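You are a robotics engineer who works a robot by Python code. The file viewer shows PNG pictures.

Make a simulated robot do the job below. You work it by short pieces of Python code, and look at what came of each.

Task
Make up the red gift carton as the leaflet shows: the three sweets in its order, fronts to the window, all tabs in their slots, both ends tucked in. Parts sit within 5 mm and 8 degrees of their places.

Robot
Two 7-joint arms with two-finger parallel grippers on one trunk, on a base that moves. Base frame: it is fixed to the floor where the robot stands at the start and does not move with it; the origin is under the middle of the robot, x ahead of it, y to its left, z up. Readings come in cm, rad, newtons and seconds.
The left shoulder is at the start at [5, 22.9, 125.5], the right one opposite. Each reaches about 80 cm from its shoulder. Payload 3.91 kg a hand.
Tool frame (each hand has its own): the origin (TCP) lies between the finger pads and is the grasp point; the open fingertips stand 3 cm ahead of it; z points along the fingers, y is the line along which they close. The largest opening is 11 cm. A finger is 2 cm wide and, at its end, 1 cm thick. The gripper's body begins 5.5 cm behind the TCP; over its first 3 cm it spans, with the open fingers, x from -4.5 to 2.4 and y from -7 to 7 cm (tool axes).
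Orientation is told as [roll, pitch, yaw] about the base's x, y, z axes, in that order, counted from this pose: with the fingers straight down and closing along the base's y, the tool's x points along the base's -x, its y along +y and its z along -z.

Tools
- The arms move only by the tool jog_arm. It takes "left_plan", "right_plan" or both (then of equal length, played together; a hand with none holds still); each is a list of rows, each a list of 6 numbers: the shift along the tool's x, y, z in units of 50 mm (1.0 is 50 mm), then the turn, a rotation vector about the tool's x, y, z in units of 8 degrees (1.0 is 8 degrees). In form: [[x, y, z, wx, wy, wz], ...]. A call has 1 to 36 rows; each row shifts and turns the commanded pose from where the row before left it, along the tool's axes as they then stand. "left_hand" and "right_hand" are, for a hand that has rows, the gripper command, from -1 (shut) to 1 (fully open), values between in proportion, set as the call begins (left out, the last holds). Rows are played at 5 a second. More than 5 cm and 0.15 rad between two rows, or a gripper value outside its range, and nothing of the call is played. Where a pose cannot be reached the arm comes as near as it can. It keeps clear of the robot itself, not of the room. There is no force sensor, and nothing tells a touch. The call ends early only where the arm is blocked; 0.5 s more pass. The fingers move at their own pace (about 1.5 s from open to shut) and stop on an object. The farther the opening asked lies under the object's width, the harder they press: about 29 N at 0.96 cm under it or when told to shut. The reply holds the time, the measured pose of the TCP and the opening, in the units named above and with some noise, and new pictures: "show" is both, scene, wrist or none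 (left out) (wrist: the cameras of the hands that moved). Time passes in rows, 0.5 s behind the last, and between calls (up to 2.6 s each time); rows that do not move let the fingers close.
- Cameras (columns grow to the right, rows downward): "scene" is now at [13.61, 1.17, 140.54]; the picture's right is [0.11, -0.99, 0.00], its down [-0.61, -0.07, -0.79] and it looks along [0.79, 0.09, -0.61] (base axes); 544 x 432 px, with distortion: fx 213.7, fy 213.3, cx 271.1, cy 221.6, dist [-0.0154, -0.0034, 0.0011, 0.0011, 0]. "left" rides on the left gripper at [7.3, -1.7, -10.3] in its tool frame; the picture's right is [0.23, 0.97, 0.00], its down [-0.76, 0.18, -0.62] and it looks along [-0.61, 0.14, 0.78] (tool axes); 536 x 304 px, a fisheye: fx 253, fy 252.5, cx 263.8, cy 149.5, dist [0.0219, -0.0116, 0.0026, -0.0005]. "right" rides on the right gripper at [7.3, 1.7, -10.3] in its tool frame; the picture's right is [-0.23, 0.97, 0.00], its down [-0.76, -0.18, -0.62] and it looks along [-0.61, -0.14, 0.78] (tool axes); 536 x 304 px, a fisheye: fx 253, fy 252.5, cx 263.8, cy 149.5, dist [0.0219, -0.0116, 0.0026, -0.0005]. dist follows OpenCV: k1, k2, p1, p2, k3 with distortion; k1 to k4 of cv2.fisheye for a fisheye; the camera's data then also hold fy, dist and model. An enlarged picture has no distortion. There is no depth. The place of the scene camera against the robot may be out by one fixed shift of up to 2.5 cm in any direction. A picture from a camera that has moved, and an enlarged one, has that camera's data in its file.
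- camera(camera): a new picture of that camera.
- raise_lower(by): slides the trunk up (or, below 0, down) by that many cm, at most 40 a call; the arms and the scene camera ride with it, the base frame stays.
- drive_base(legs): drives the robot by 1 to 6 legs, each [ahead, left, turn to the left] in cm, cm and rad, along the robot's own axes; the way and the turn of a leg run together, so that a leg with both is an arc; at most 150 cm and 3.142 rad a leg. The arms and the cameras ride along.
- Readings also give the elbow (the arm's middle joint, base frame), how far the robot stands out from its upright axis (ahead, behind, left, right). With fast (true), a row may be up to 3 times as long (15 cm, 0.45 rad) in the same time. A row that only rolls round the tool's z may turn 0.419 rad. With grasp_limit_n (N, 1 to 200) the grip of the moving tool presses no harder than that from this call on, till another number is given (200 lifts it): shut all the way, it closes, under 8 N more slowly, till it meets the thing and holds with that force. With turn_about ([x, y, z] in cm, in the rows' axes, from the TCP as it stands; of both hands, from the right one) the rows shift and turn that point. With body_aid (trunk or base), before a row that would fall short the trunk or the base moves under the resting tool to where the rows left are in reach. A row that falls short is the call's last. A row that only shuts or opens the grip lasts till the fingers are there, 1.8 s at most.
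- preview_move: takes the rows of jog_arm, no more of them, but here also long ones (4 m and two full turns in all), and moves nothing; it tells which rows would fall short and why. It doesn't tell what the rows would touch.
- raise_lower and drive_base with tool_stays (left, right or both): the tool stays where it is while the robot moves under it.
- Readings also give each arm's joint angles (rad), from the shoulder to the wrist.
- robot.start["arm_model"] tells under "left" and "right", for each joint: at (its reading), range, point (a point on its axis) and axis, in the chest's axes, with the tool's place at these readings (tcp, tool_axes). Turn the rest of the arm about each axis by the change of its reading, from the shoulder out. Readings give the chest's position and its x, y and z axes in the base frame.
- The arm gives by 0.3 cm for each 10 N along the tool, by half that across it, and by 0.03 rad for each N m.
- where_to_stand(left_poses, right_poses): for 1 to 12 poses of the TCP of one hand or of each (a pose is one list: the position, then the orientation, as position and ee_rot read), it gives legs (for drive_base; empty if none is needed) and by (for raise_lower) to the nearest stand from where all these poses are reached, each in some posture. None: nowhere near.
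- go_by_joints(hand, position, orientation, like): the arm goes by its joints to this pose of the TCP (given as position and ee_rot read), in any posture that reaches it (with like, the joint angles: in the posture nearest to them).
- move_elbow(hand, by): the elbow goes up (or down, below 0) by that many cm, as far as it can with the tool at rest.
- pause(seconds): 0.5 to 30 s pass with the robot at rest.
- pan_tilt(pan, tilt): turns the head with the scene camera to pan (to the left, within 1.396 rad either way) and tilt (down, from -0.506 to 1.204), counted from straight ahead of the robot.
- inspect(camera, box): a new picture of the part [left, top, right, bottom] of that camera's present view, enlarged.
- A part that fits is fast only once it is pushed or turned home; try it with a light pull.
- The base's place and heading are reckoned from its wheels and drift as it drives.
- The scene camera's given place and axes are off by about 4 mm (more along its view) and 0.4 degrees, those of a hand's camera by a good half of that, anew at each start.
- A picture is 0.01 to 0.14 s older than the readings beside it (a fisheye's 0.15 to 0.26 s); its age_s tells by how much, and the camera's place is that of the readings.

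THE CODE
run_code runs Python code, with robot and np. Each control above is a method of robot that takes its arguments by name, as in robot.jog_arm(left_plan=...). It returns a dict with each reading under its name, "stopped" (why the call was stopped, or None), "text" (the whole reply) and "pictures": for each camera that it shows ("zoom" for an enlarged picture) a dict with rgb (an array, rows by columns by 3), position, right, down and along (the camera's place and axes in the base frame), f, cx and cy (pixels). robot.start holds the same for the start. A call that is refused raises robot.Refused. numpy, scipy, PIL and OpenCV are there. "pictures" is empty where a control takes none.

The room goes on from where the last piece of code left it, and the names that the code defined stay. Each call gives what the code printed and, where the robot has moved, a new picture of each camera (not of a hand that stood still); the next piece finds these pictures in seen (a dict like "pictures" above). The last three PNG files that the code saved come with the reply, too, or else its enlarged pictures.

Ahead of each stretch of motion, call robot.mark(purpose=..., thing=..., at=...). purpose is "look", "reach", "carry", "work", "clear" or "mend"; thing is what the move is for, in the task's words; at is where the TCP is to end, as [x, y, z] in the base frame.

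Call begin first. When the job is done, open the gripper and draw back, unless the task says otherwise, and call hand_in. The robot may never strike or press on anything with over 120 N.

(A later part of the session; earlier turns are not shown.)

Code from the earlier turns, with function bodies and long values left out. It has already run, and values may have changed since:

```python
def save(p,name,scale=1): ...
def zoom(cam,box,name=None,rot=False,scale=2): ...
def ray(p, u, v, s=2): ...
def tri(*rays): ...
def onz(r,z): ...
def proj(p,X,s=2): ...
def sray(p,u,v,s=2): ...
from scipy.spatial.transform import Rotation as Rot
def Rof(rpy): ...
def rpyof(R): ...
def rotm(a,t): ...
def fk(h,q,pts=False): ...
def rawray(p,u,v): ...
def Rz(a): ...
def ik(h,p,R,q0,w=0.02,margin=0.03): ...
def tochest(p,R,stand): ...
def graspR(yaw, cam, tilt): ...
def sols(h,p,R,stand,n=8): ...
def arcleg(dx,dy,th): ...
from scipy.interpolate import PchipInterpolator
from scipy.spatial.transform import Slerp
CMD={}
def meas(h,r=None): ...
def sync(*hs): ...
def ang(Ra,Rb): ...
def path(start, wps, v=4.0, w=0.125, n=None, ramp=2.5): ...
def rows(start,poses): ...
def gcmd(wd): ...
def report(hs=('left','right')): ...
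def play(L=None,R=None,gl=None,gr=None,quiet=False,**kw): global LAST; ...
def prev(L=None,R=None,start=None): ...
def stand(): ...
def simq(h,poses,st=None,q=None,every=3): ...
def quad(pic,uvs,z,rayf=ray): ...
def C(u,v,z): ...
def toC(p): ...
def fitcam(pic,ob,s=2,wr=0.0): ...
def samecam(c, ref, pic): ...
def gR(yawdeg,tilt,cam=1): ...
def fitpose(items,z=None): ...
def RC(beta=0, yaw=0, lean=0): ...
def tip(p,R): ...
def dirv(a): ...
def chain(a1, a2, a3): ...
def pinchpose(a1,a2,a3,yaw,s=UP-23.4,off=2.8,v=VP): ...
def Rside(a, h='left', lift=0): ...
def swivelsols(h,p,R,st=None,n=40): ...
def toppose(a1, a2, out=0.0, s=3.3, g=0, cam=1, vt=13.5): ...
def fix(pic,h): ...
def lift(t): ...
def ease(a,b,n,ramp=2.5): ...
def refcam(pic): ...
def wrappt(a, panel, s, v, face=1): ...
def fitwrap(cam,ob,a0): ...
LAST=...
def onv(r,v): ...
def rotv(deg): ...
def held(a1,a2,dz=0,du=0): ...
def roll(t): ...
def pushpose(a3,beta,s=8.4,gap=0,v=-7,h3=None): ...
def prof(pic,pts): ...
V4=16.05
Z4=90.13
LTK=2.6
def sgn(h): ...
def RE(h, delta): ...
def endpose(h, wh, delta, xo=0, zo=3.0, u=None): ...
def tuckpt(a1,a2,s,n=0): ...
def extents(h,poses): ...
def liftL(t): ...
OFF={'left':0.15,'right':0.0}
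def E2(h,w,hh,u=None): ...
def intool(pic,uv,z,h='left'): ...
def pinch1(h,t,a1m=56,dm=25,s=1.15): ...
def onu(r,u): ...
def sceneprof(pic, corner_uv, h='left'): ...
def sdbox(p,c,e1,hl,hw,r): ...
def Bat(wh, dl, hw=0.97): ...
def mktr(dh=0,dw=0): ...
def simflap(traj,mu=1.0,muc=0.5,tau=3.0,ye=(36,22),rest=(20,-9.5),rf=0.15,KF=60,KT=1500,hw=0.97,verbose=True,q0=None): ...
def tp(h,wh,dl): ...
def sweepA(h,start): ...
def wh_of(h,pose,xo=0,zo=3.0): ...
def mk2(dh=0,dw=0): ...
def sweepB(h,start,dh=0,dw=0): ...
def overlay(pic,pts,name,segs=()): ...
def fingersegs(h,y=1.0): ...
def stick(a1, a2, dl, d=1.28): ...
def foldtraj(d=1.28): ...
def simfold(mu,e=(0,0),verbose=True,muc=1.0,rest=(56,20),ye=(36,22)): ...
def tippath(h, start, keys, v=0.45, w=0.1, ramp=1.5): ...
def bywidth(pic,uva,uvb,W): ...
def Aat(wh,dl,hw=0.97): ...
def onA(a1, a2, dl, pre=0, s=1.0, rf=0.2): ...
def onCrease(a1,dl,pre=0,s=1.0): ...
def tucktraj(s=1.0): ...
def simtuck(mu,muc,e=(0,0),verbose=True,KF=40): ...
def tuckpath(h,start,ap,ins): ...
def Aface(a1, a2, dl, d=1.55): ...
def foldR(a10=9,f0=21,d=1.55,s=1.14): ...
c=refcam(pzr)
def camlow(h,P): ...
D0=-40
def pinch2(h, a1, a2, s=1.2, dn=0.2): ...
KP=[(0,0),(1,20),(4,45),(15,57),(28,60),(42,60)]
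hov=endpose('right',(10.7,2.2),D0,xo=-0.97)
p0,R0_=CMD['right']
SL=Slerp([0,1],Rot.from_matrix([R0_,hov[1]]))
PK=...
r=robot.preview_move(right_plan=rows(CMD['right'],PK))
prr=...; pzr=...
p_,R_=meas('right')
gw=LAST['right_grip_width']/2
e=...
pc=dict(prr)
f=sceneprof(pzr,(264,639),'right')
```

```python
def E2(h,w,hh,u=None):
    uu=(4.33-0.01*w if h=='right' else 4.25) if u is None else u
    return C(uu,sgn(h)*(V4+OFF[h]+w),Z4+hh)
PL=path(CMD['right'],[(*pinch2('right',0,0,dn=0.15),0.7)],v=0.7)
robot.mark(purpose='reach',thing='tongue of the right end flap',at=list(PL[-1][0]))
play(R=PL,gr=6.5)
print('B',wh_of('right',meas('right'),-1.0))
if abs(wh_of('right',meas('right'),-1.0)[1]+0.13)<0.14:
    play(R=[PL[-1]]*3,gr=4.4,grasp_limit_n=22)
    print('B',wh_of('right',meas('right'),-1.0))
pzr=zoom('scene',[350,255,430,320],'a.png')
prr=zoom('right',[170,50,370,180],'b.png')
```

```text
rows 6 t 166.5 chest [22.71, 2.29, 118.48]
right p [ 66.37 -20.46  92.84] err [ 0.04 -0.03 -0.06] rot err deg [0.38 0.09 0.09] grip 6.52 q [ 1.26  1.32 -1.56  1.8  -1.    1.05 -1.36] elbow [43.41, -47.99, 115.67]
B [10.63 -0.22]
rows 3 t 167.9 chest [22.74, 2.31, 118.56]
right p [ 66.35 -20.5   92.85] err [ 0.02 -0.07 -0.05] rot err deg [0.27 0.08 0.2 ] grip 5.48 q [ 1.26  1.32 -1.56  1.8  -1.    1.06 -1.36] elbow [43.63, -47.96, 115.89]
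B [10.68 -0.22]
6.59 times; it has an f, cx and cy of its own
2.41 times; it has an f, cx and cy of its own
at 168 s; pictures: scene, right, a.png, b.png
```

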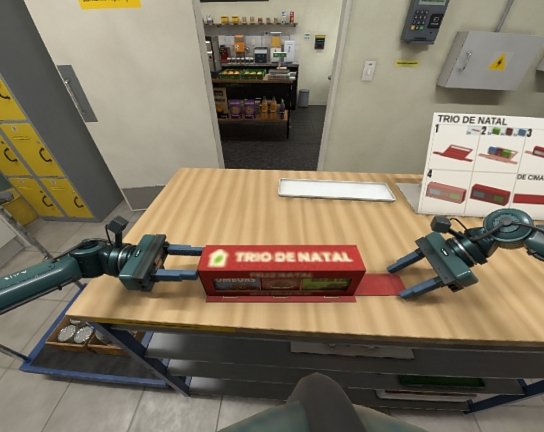

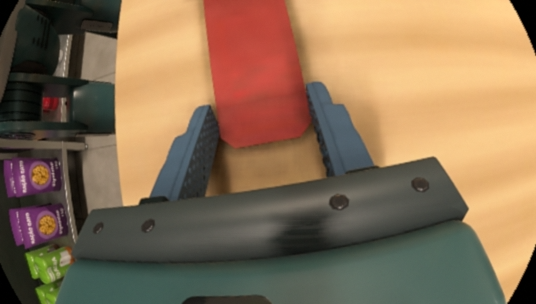

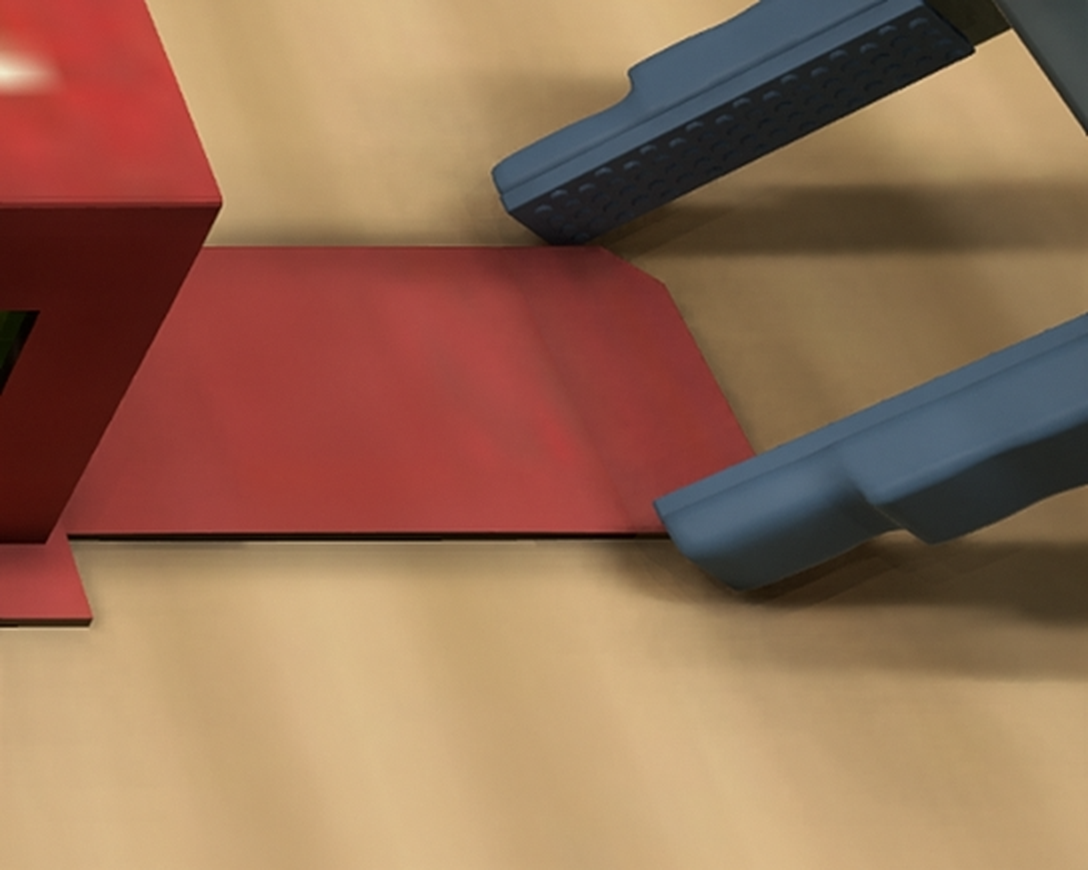

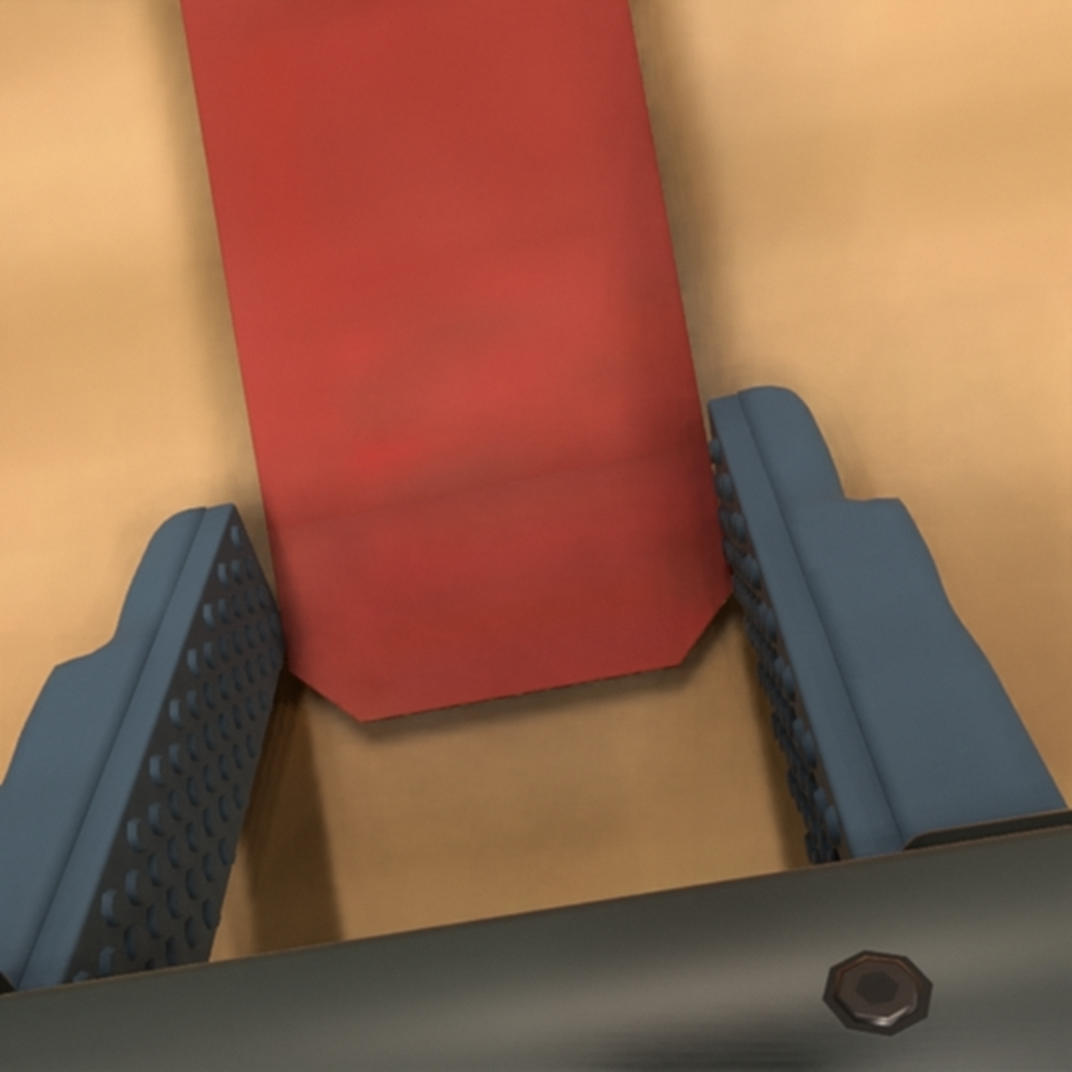

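```python
c0=pinch2('right',0,0,s=1.25,dn=0.17);dp=CMD['right'][0]-c0[0];print(dp)
tt=np.r_[0,np.cumsum([20/6.5,25/6.5,12/6.5+0.3,1.6,1.6])];fa=PchipInterpolator(tt,np.array(KP,float))
PM=[pinch2('right',*fa(t),s=1.25,dn=0.17) for t in ease(0,tt[-1],15)]
PM=[(p+dp*max(0,1-i/4),R) for i,(p,R) in enumerate(PM)]
print([camlow('right',P)[1] for P in PM])
r=robot.preview_move(right_plan=rows(CMD['right'],PM));print(len(PM),r['text'])
if 'every row is in reach' in r['text']:
    robot.mark(purpose='work',thing='right end flap',at=list(PM[-1][0]))
    play(R=PM)
    pzr=zoom('scene',[330,235,440,325],'a.png')
    prr=zoom('right',[170,50,370,180],'b.png')
```

```text
[-0.01  0.05  0.02]
[np.float64(15.2), np.float64(15.5), np.float64(15.7), np.float64(15.4), np.float64(14.9), np.float64(14.3), np.float64(13.6), np.float64(12.7), np.float64(12.0), np.float64(11.7), np.float64(12.1), np.float64(13.0), np.float64(14.1), np.float64(14.8), np.float64(15.0)]
15 every row is in reach
rows 15 t 171.4 chest [22.88, 2.25, 118.72]
right p [ 65.63 -14.69  99.67] err [ 0.05 -0.17 -0.23] rot err deg [ 0.02 -0.11 -0.25] grip 5.48 q [ 1.67  0.77 -1.73  2.01 -1.66  1.79 -0.35] elbow [56.3, -37.04, 120.75]
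4.76 times; it has an f, cx and cy of its own
2.41 times; it has an f, cx and cy of its own
at 171 s; pictures: scene, right, a.png, b.png
```

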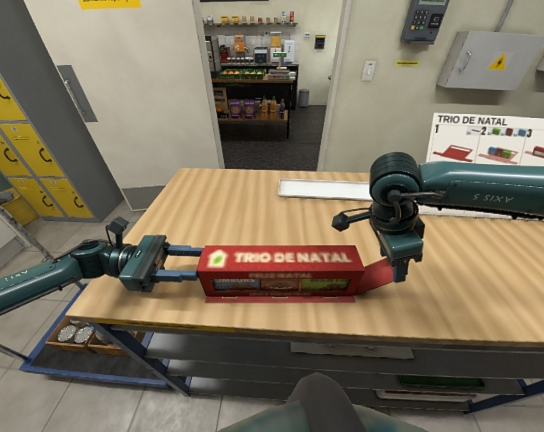

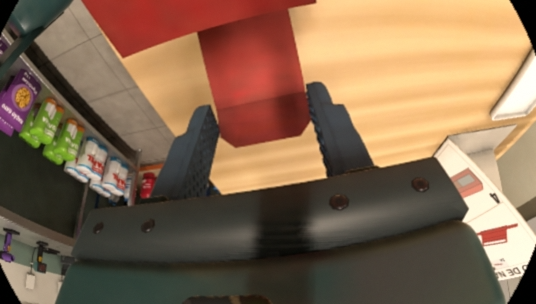

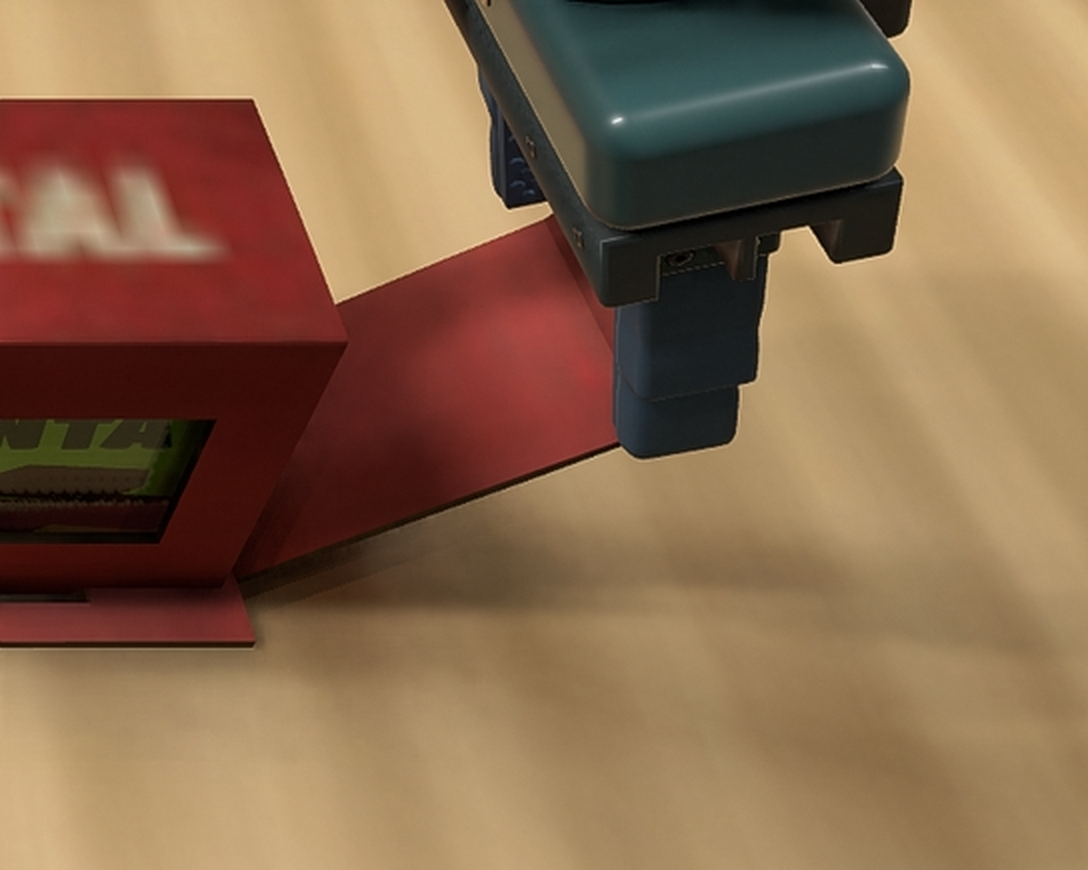

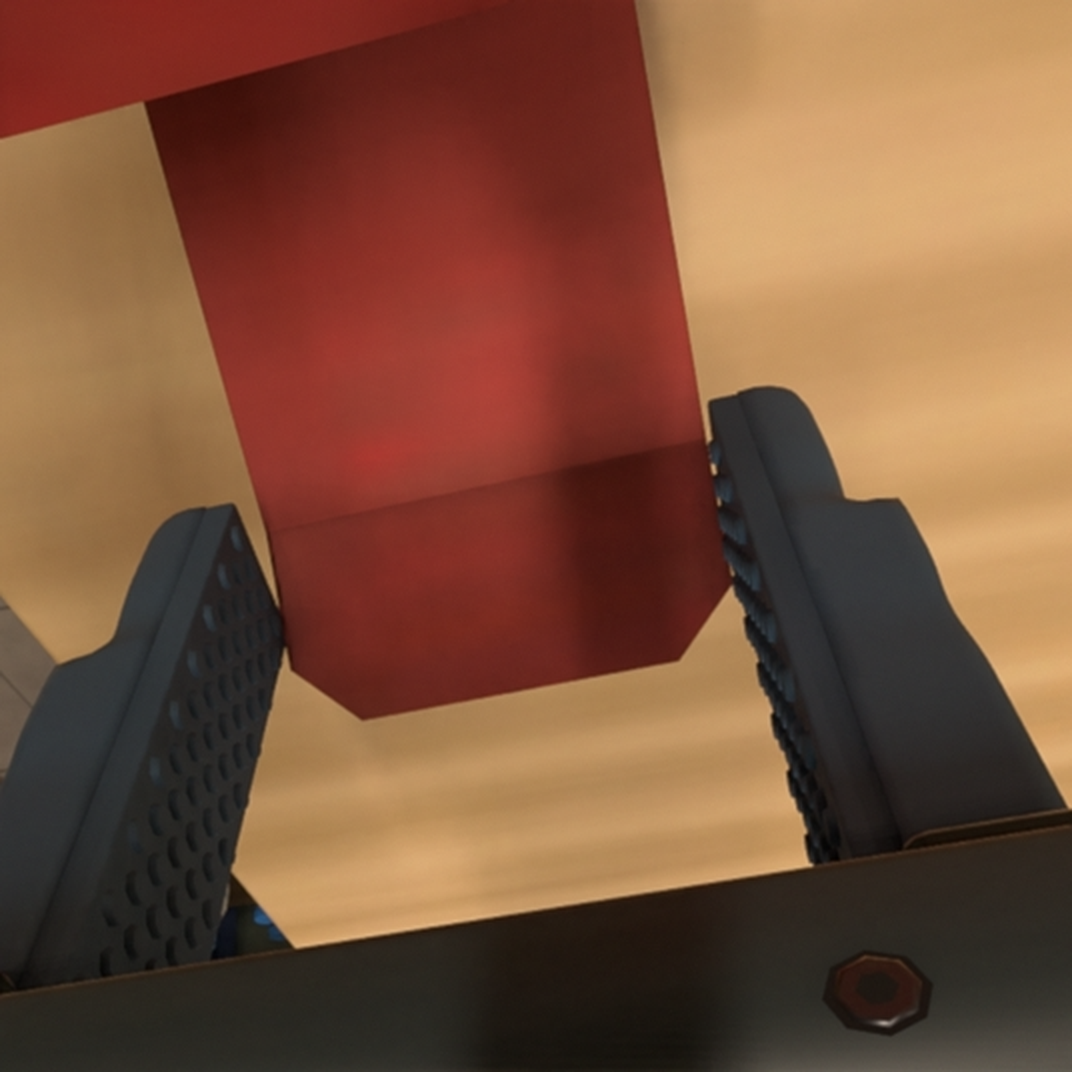

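```python
OFF['right']=0.1
p0,R0_=CMD['right']
robot.mark(purpose='clear',thing='right end flap',at=list(p0))
play(R=[(p0,R0_)],gr=6.4,quiet=True)
print(LAST['right_grip_width'],wh_of('right',CMD['right'],1.0))
PN=tippath('right',CMD['right'],[(*Aat((9.5,6.9),16),2.0),(*Aat((12.3,5.2),12),2.0),(*Aat((12.9,2.6),10),1.5)],w=0.1)
print([tuple(float(x) for x in wh_of('right',P,1.0).round(2)) for P in PN])
r=robot.preview_move(right_plan=rows(CMD['right'],PN));print(len(PN),r['text'])
pzr=zoom('scene',[330,235,440,325],'a.png')
```

```text
6.36 [6.11 6.61]
[(6.75, 6.72), (8.57, 6.87), (10.32, 6.72), (11.97, 5.61), (12.57, 4.44), (12.85, 3.09), (12.87, 2.59)]
7 every row is in reach
4.76 times; it has an f, cx and cy of its own
at 172 s; pictures: scene, right, a.png
```

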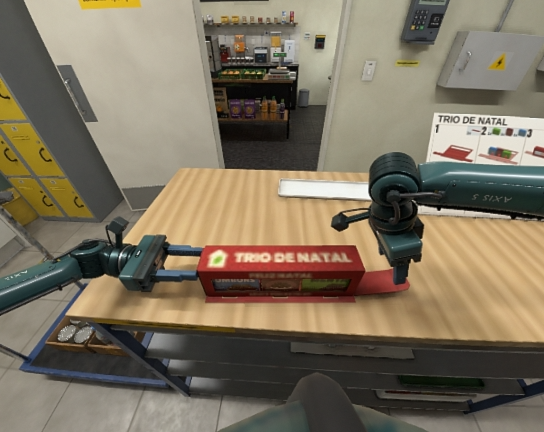

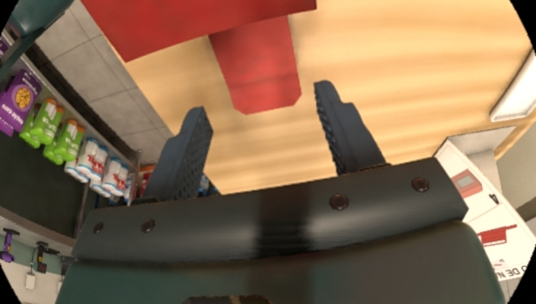

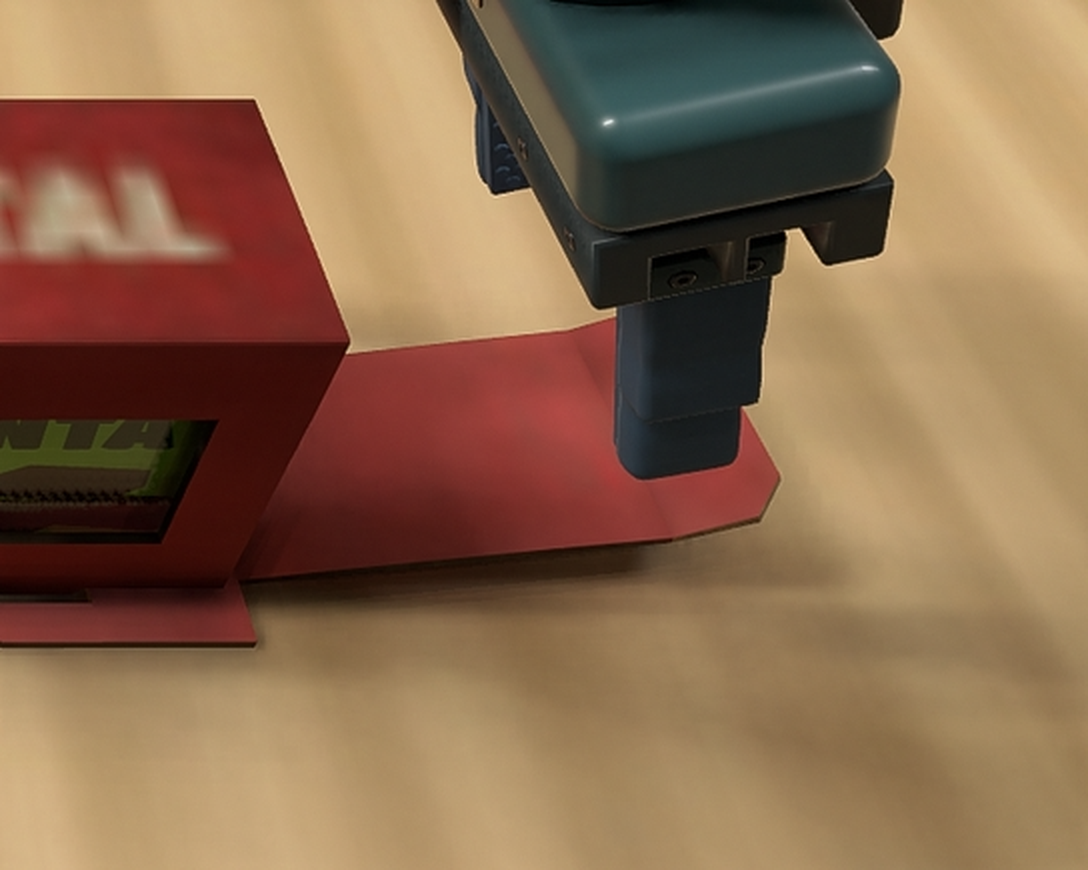

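```python
f=sceneprof(pzr,(257,641),'right')
for nm,uv,u in [('crease upper',(671,538),1.5),('chamfer start upper',(761,517),1.5),('chamfer start lower',(760,523),1.5),('tip front upper',(780,476),2.25),('crease back upper',(570,330),7.0),('hinge',(241,580),1.5),('top corner',(350,343),1.15),('top back',(255,100),7.25)]:
    print(nm,f(uv,u).round(2))
print('corner',onz(ray(refcam(pzr),257,641),0),'before',onz(ray(refcam(pzr),264,639),0))
gw=LAST['right_grip_width']/2
print('back pad A',f((491,193),4.2+gw+0.15).round(2),'arm A',wh_of('right',meas('right'),1.0).round(2))
prr=zoom('right',[170,50,370,180],'b.png')
```

```text
crease upper [9.27 1.78]
chamfer start upper [10.93  2.63]
chamfer start lower [11.01  2.38]
tip front upper [11.53  3.06]
crease back upper [9.28 1.92]
hinge [0.1  0.08]
top corner [-0.31  9.59]
top back [-0.41  9.93]
corner [ -0.09 -16.16   0.  ] before [ -0.04 -16.33   0.  ]
back pad A [6.04 6.44] arm A [6.07 6.42]
2.41 times; it has an f, cx and cy of its own
at 172 s; pictures: b.png
```

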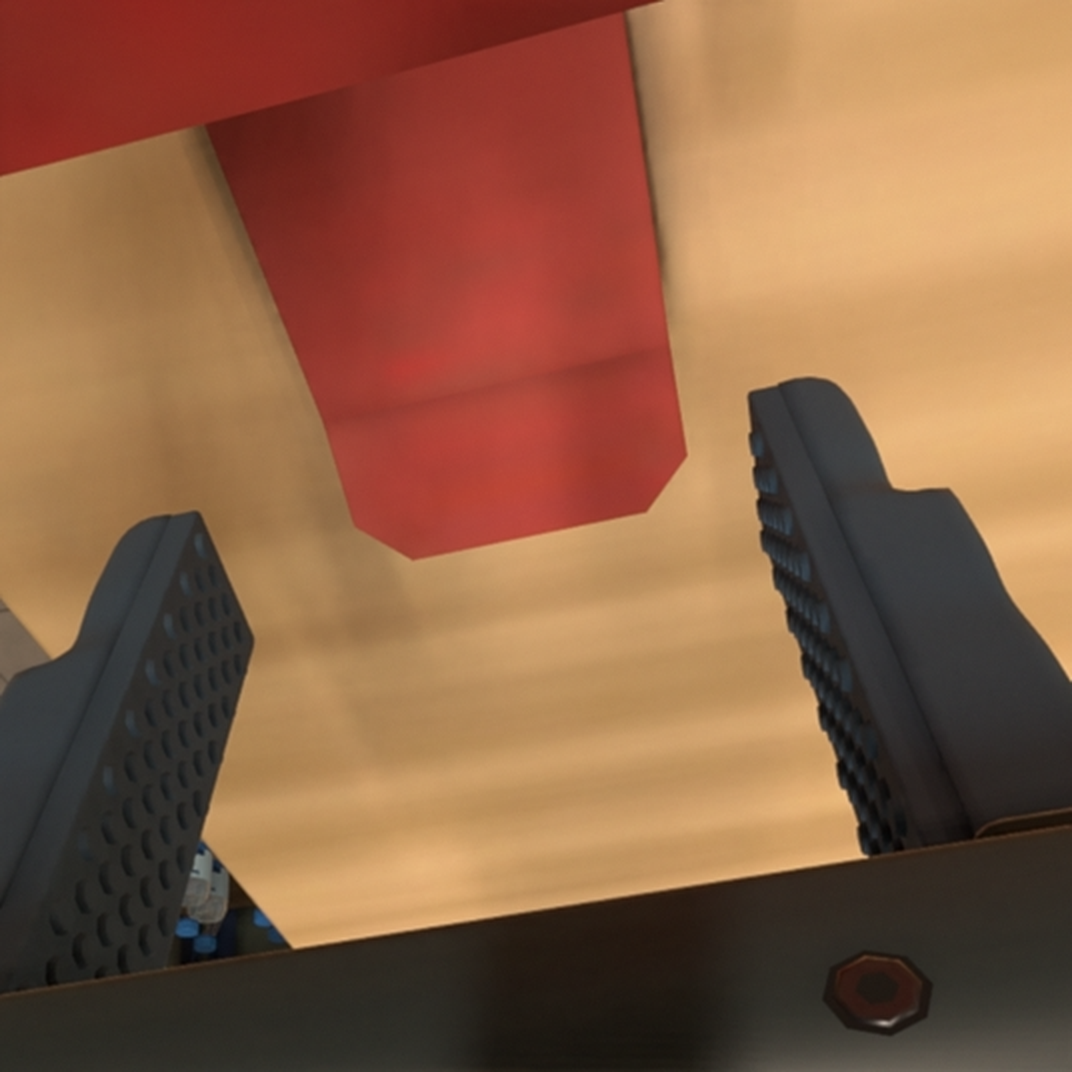

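```python
def foldR2(d=1.5,rf=0.05):
    s=LTK-d+0.02
    T=[Aface(10.5,28.5,10,d)];T=[(T[0][0]+np.array([0.6,0.1]),10)]+T
    T+=[Aface(12,42,12,d),Aface(13.5,58,15,d),Aface(15.5,82,18,d),Aface(18,109,19,d)]
    T+=[onA(*k,s=s,rf=rf) for k in [(30,124,15,0.03),(45,143,10,0.06),(60,164,5,0.1),(68,176,3,0.18),(71.5,181,2,0.22)]]
    return T
for mu,e in ((0.9,(0,0)),(0.5,(0,0)),(0.7,(0.15,0.15)),(0.7,(-0.15,0.15)),(0.7,(0.15,-0.15))):
    o=simflap3([(c+np.array(e),dl) for c,dl in foldR2()],mu=mu,muc=0.1,tau=3.0,ye=(40,40),rest=(10.5,18),rf=0.05,KF=60,verbose=False)
    print(mu,e,[tuple(int(round(a)) for a in x[0]) for x in o],round(max(x[3] for x in o),1))
ZO=np.array([0.03,0.19])
T=foldR2()
keys=[(*Aat((9.5,6.9),16),2.0),(*Aat((12.3,5.0),12),2.0),(*Aat((12.8,2.4),10),1.5),(T[0][0]+ZO,T[0][1],0.8),(T[1][0]+ZO,T[1][1],0.5),(T[2][0]+ZO,T[2][1],0.5)]+[(c+ZO,dl,0.7) for c,dl in T[3:6]]+[(c+ZO,dl,1.0) for c,dl in T[6:9]]+[(c+ZO,dl,0.6) for c,dl in T[9:]]
PO=tippath('right',CMD['right'],keys,w=0.1)
print(len(PO),[tuple(float(x) for x in wh_of('right',P,1.0).round(2)) for P in PO]);print([float(camlow('right',P)[1]) for P in PO])
print(robot.preview_move(right_plan=rows(CMD['right'],PO))['text'])
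q=simq('right',PO,every=3)
```

```text
0.9 (0, 0) [(10, 29), (11, 41), (12, 57), (14, 81), (17, 108), (28, 122), (43, 142), (58, 163), (66, 177), (70, 183)] 4.9
0.5 (0, 0) [(10, 29), (9, 41), (9, 56), (11, 80), (13, 107), (18, 71), (12, 61), (11, 60), (11, 60), (11, 60)] 3.0
0.7 (0.15, 0.15) [(10, 29), (10, 30), (10, 49), (11, 75), (12, 103), (19, 70), (12, 59), (11, 58), (11, 58), (11, 58)] 3.0
0.7 (-0.15, 0.15) [(9, 35), (10, 46), (11, 60), (14, 83), (17, 111), (28, 124), (40, 139), (55, 156), (63, 168), (66, 173)] 3.4
0.7 (0.15, -0.15) [(10, 29), (10, 35), (10, 52), (11, 78), (13, 106), (23, 119), (35, 136), (50, 156), (58, 168), (62, 173)] 2.8
26 [(6.8, 6.73), (8.75, 6.87), (10.63, 6.55), (12.17, 5.19), (12.61, 3.72), (12.77, 2.37), (12.46, 1.65), (11.95, 1.55), (11.7, 1.75), (11.53, 2.3), (11.19, 2.85), (10.74, 3.34), (10.2, 3.74), (9.57, 3.95), (8.89, 4.09), (8.31, 4.63), (7.77, 5.61), (7.11, 6.38), (6.37, 7.09), (5.57, 7.68), (4.63, 8.22), (3.75, 8.61), (3.11, 8.79), (2.57, 8.91), (1.99, 8.99), (1.79, 9.0)]
[15.3, 15.9, 16.0, 15.1, 13.9, 12.7, 12.0, 11.9, 12.0, 12.3, 12.4, 12.6, 12.7, 12.7, 12.7, 13.5, 14.9, 16.1, 17.2, 18.2, 19.0, 19.8, 20.1, 20.4, 20.6, 20.7]
every row is in reach
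0 [ 65.67 -15.25 100.02] [ 1.68  0.8  -1.72  2.02 -1.66  1.78 -0.37] 0.0 [ 56.06 -37.64 120.89]
3 [ 66.37 -20.96  98.46] [ 1.65  1.03 -1.72  2.04 -1.69  1.66 -0.57] 0.0 [ 51.28 -43.08 119.8 ]
6 [ 66.42 -21.36  94.91] [ 1.58  1.06 -1.75  2.03 -1.74  1.56 -0.59] 0.0 [ 50.76 -43.55 118.51]
9 [ 66.3  -20.34  95.57] [ 1.59  1.01 -1.75  2.03 -1.74  1.6  -0.55] 0.0 [ 51.79 -42.64 118.78]
12 [ 66.1  -18.71  97.03] [ 1.63  0.92 -1.76  2.03 -1.74  1.7  -0.46] 0.0 [ 53.89 -40.5  119.51]
15 [ 65.87 -16.84  97.92] [ 1.64  0.86 -1.74  2.03 -1.71  1.73 -0.41] 0.0 [ 54.97 -39.2  119.85]
18 [ 65.68 -15.25 100.36] [ 1.67  0.88 -1.67  2.03 -1.61  1.7  -0.43] 0.0 [ 54.59 -39.61 120.54]
21 [ 65.41 -12.97 101.82] [ 1.67  0.87 -1.62  2.03 -1.54  1.65 -0.42] 0.0 [ 54.74 -39.41 120.76]
24 [ 65.22 -11.38 102.15] [ 1.66  0.85 -1.6   2.03 -1.51  1.62 -0.4 ] 0.0 [ 55.11 -38.96 120.69]
25 [ 65.19 -11.2  102.17] [ 1.66  0.85 -1.6   2.02 -1.51  1.61 -0.4 ] 0.0 [ 55.14 -38.91 120.67]
at 172 s; pictures: scene
```

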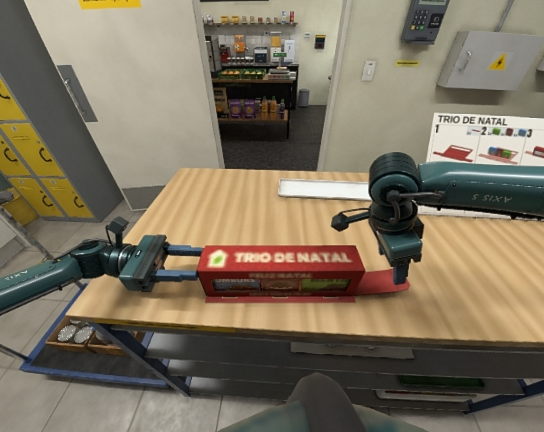

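```python
d=1.5
T1=[Aface(10.5,28.5,10,d)];T1=[(T1[0][0]+np.array([0.6,0.03]),10)]+T1+[Aface(7,45,11,d),Aface(5.5,60,13,d),Aface(9,85,16,d),Aface(15,108,18,d)]
for mu,e in ((0.9,(0,0)),(0.6,(0,0)),(0.7,(0.2,0.15)),(0.7,(-0.2,0.15))):
    o=simflap3([(c+np.array(e),dl) for c,dl in T1],mu=mu,muc=0.1,tau=3.0,ye=(40,40),rest=(10.5,18),rf=0.05,KF=60,verbose=False);print(mu,e,[tuple(int(round(a)) for a in x[0]) for x in o])
keys=[(*Aat((9.5,6.9),16),2.0),(*Aat((12.3,5.0),12),2.0),(*Aat((12.9,2.3),10),1.5),(T1[0][0]+ZO,T1[0][1],0.7),(T1[1][0]+ZO,T1[1][1],0.5)]+[(c+ZO,dl,0.45) for c,dl in T1[2:4]]+[(c+ZO,dl,0.6) for c,dl in T1[4:]]
PO=tippath('right',CMD['right'],keys,w=0.1)
print(len(PO),[tuple(float(x) for x in wh_of('right',P,1.0).round(2)) for P in PO]);cl=[float(camlow('right',P)[1]) for P in PO];print(cl)
r=robot.preview_move(right_plan=rows(CMD['right'],PO));print(r['text'])
if 'every row is in reach' in r['text'] and min(cl)>11.2:
    robot.mark(purpose='work',thing='tongue of the right end flap',at=list(PO[-1][0]))
    play(R=PO,gr=0,grasp_limit_n=28)
    pzr=zoom('scene',[340,245,430,315],'a.png')
    prr=zoom('right',[190,40,350,170],'b.png')
```

```text
0.9 (0, 0) [(10, 29), (7, 44), (6, 59), (9, 85), (15, 108)]
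0.6 (0, 0) [(10, 29), (7, 44), (6, 59), (9, 85), (15, 108)]
0.7 (0.2, 0.15) [(10, 29), (9, 33), (7, 52), (9, 79), (15, 102)]
0.7 (-0.2, 0.15) [(8, 38), (6, 50), (5, 64), (9, 88), (15, 112)]
16 [(6.81, 6.73), (8.78, 6.87), (10.66, 6.52), (12.19, 5.14), (12.68, 3.64), (12.87, 2.3), (12.54, 1.61), (12.06, 1.55), (11.6, 1.59), (11.21, 1.75), (10.81, 2.05), (10.39, 2.48), (9.95, 2.88), (9.49, 3.24), (9.02, 3.59), (8.86, 3.7)]
[15.3, 15.9, 16.0, 15.1, 13.8, 12.7, 12.0, 11.9, 11.8, 11.6, 11.7, 11.9, 12.1, 12.3, 12.5, 12.5]
every row is in reach
rows 16 t 175.4 chest [22.73, 2.35, 118.49]
right p [ 65.96 -17.35  96.65] err [ 0.03  0.01 -0.34] rot err deg [-0.03 -0.11 -0.03] grip 0.01 q [ 1.63  0.87 -1.76  2.02 -1.73  1.71 -0.42] elbow [54.68, -39.56, 119.25]
5.94 times; it has an f, cx and cy of its own
3.04 times; it has an f, cx and cy of its own
at 175 s; pictures: scene, right, a.png, b.png
```

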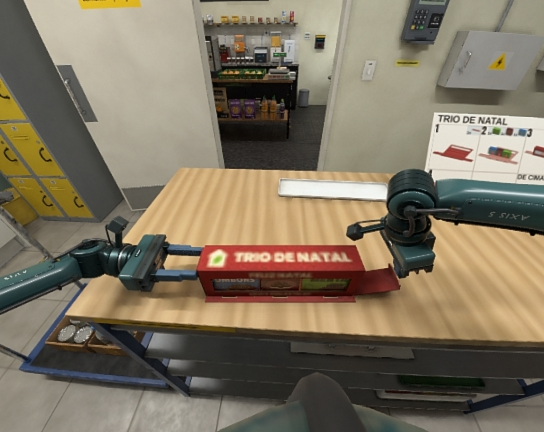

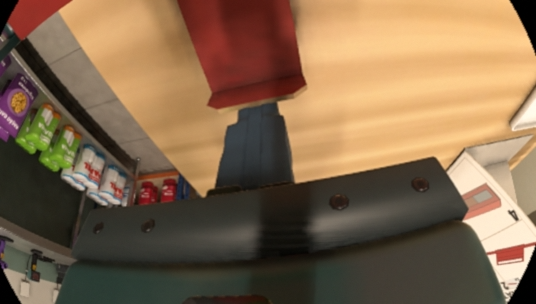

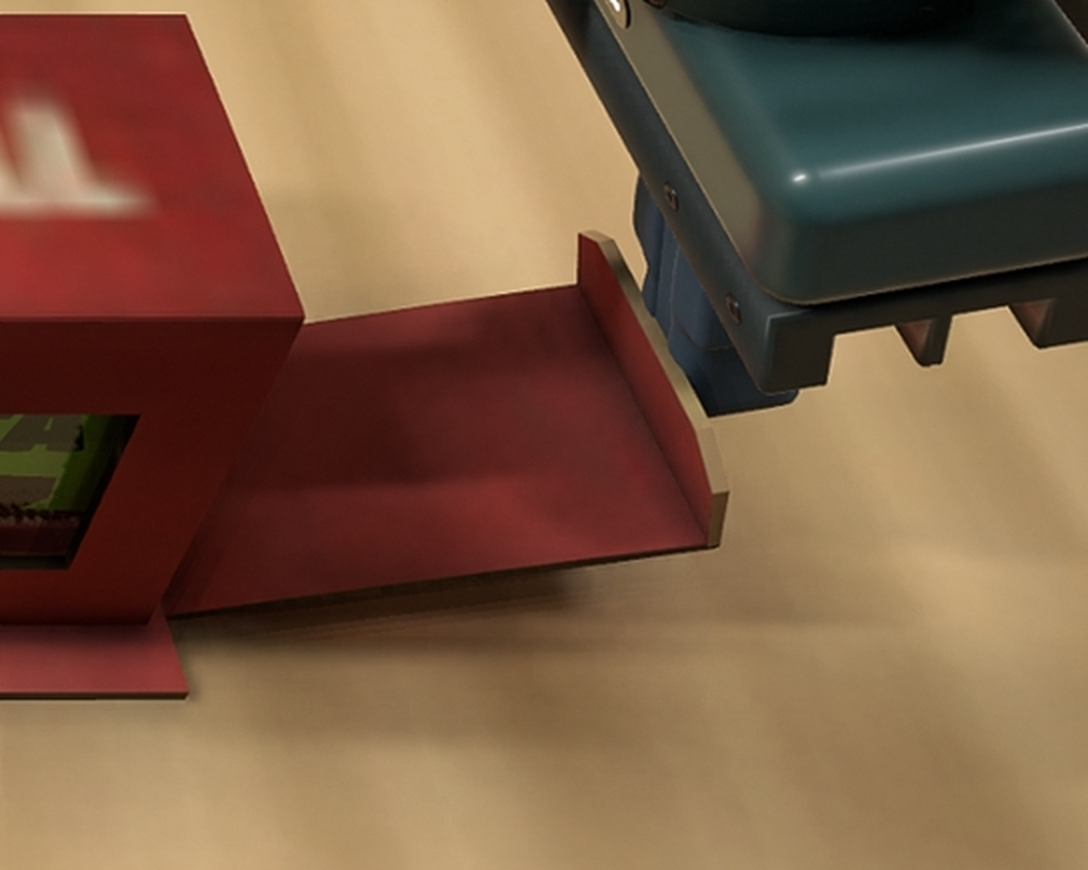

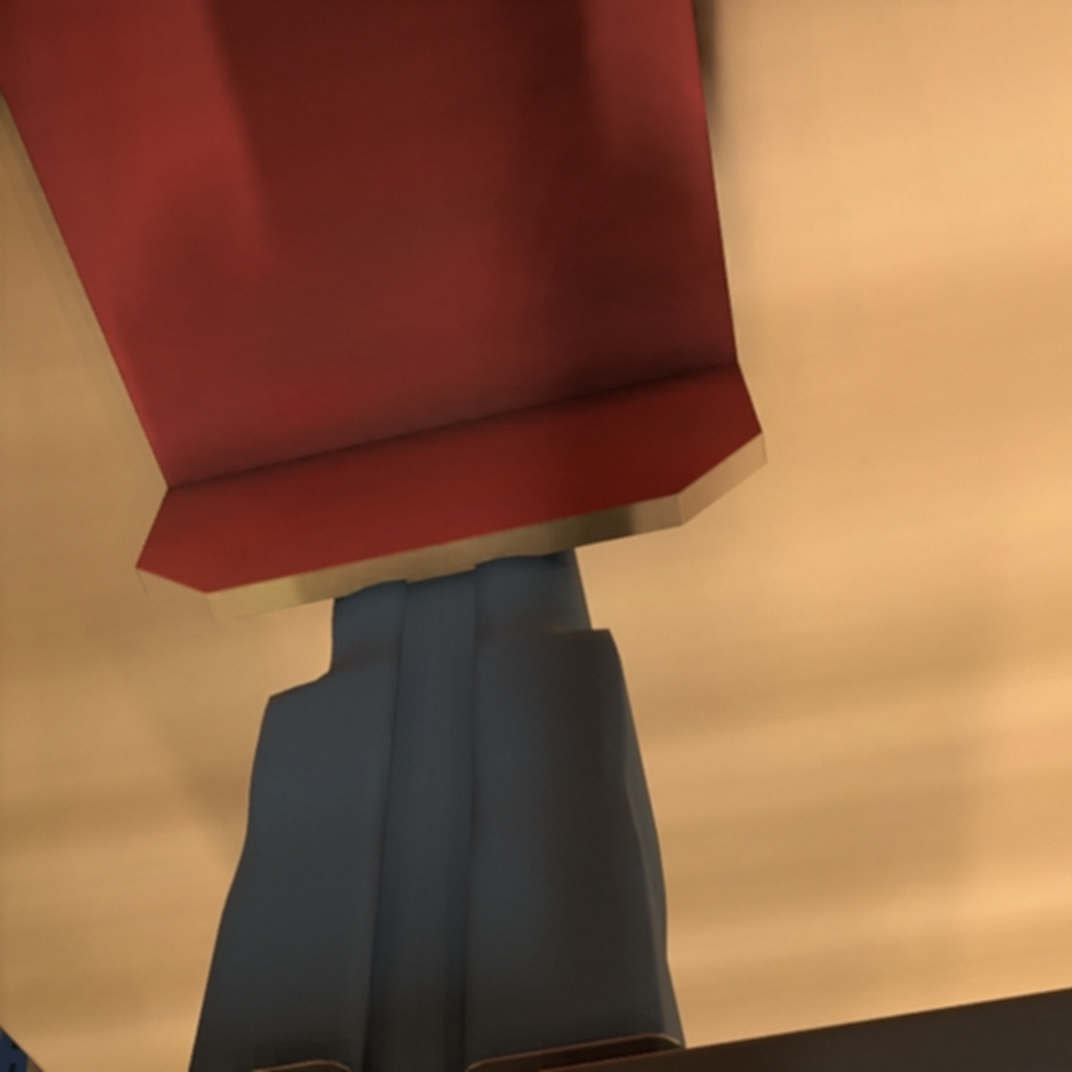

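```python
f=sceneprof(pzr,(188,692),'right')
for nm,uv,u in [('crease outer',(719,546),1.5),('crease inner',(707,543),1.5),('chamfer start outer',(728,491),1.5),('tip front outer',(711,429),2.25),('tip back outer',(609,238),6.25),('crease back inner',(577,285),7.0),('finger B front',(797,400),3.25),('finger near A',(712,417),3.25)]:
    print(nm,f(uv,u).round(2))
print('corner',onz(ray(refcam(pzr),188,692),0))
P=meas('right');print('arm A',wh_of('right',P,1.0).round(2),'B',wh_of('right',P,-1.0).round(2),'cmd A',wh_of('right',CMD['right'],1.0).round(2))
o,dd=ray(prr,440,577);ot=P[1].T@(o-P[0])-np.array([-0.04,-0.16,0]);dt=P[1].T@dd;print('tip on the inner face',ot+dt*(1.0-ot[0])/dt[0])
pc=dict(prr);pc['position']=np.array(prr['position'])-P[1]@np.array([-0.04,-0.16,0])
print(bywidth(pc,(736,361),(168,488),5.48),bywidth(pc,(680,526),(214,621),3.98))
```

```text
crease outer [9.29 2.35]
crease inner [9.04 2.45]
chamfer start outer [8.74 4.11]
tip front outer [8.5  4.84]
tip back outer [8.41 4.95]
crease back inner [9.03 2.51]
finger B front [10.74  4.21]
finger near A [9.44 3.7 ]
corner [ -0.1  -16.15   0.  ]
arm A [8.86 3.36] B [10.76  3.98] cmd A [8.86 3.7 ]
tip on the inner face [ 1.   -0.14  1.44]
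(array([  6.99, -24.63,  92.99]), array([  1.51, -24.63,  92.99])) (array([  6.2 , -24.18,  95.3 ]), array([  2.22, -24.17,  95.28]))
at 175 s; pictures: none, as the robot has not moved
```

```python
sR=1.1
off=wh_of('right',CMD['right'],0)-onA(14.8,108,18,0,s=sR,rf=0.05)[0];print(off)
K=[(30,124,15,0.03,1.1),(45,143,10,0.06,1.1),(60,164,5,0.09,1.0),(68,176,3,0.13,0.7),(71.5,181,2,0.16,0.6)]
keys=[(onA(*k[:4],s=sR,rf=0.05)[0]+off,k[2],k[4]) for k in K]
PP=tippath('right',CMD['right'],keys,w=0.1)
print(len(PP),[tuple(float(x) for x in wh_of('right',P,1.0).round(2)) for P in PP])
r=robot.preview_move(right_plan=rows(CMD['right'],PP));print(r['text'])
if 'every row is in reach' in r['text']:
    robot.mark(purpose='work',thing='right end flap',at=list(PP[-1][0]))
    play(R=PP)
    pzr=zoom('scene',[320,230,410,310],'a.png')
    prr=zoom('right',[190,30,350,160],'b.png')
```

```text
[-0.01  0.32]
11 [(8.71, 4.06), (8.18, 5.06), (7.55, 5.97), (6.78, 6.82), (5.91, 7.55), (5.01, 8.13), (4.07, 8.6), (3.28, 8.89), (2.6, 9.06), (1.98, 9.17), (1.79, 9.19)]
every row is in reach
rows 11 t 178.0 chest [22.74, 2.35, 118.49]
right p [ 65.32 -11.31 102.21] err [ 0.13 -0.11 -0.14] rot err deg [-0.03  0.17 -0.07] grip 0.01 q [ 1.66  0.85 -1.59  2.02 -1.51  1.62 -0.41] elbow [55.1, -38.9, 120.3]
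5.39 times; it has an f, cx and cy of its own
3.00 times; it has an f, cx and cy of its own
at 178 s; pictures: scene, right, a.png, b.png
```

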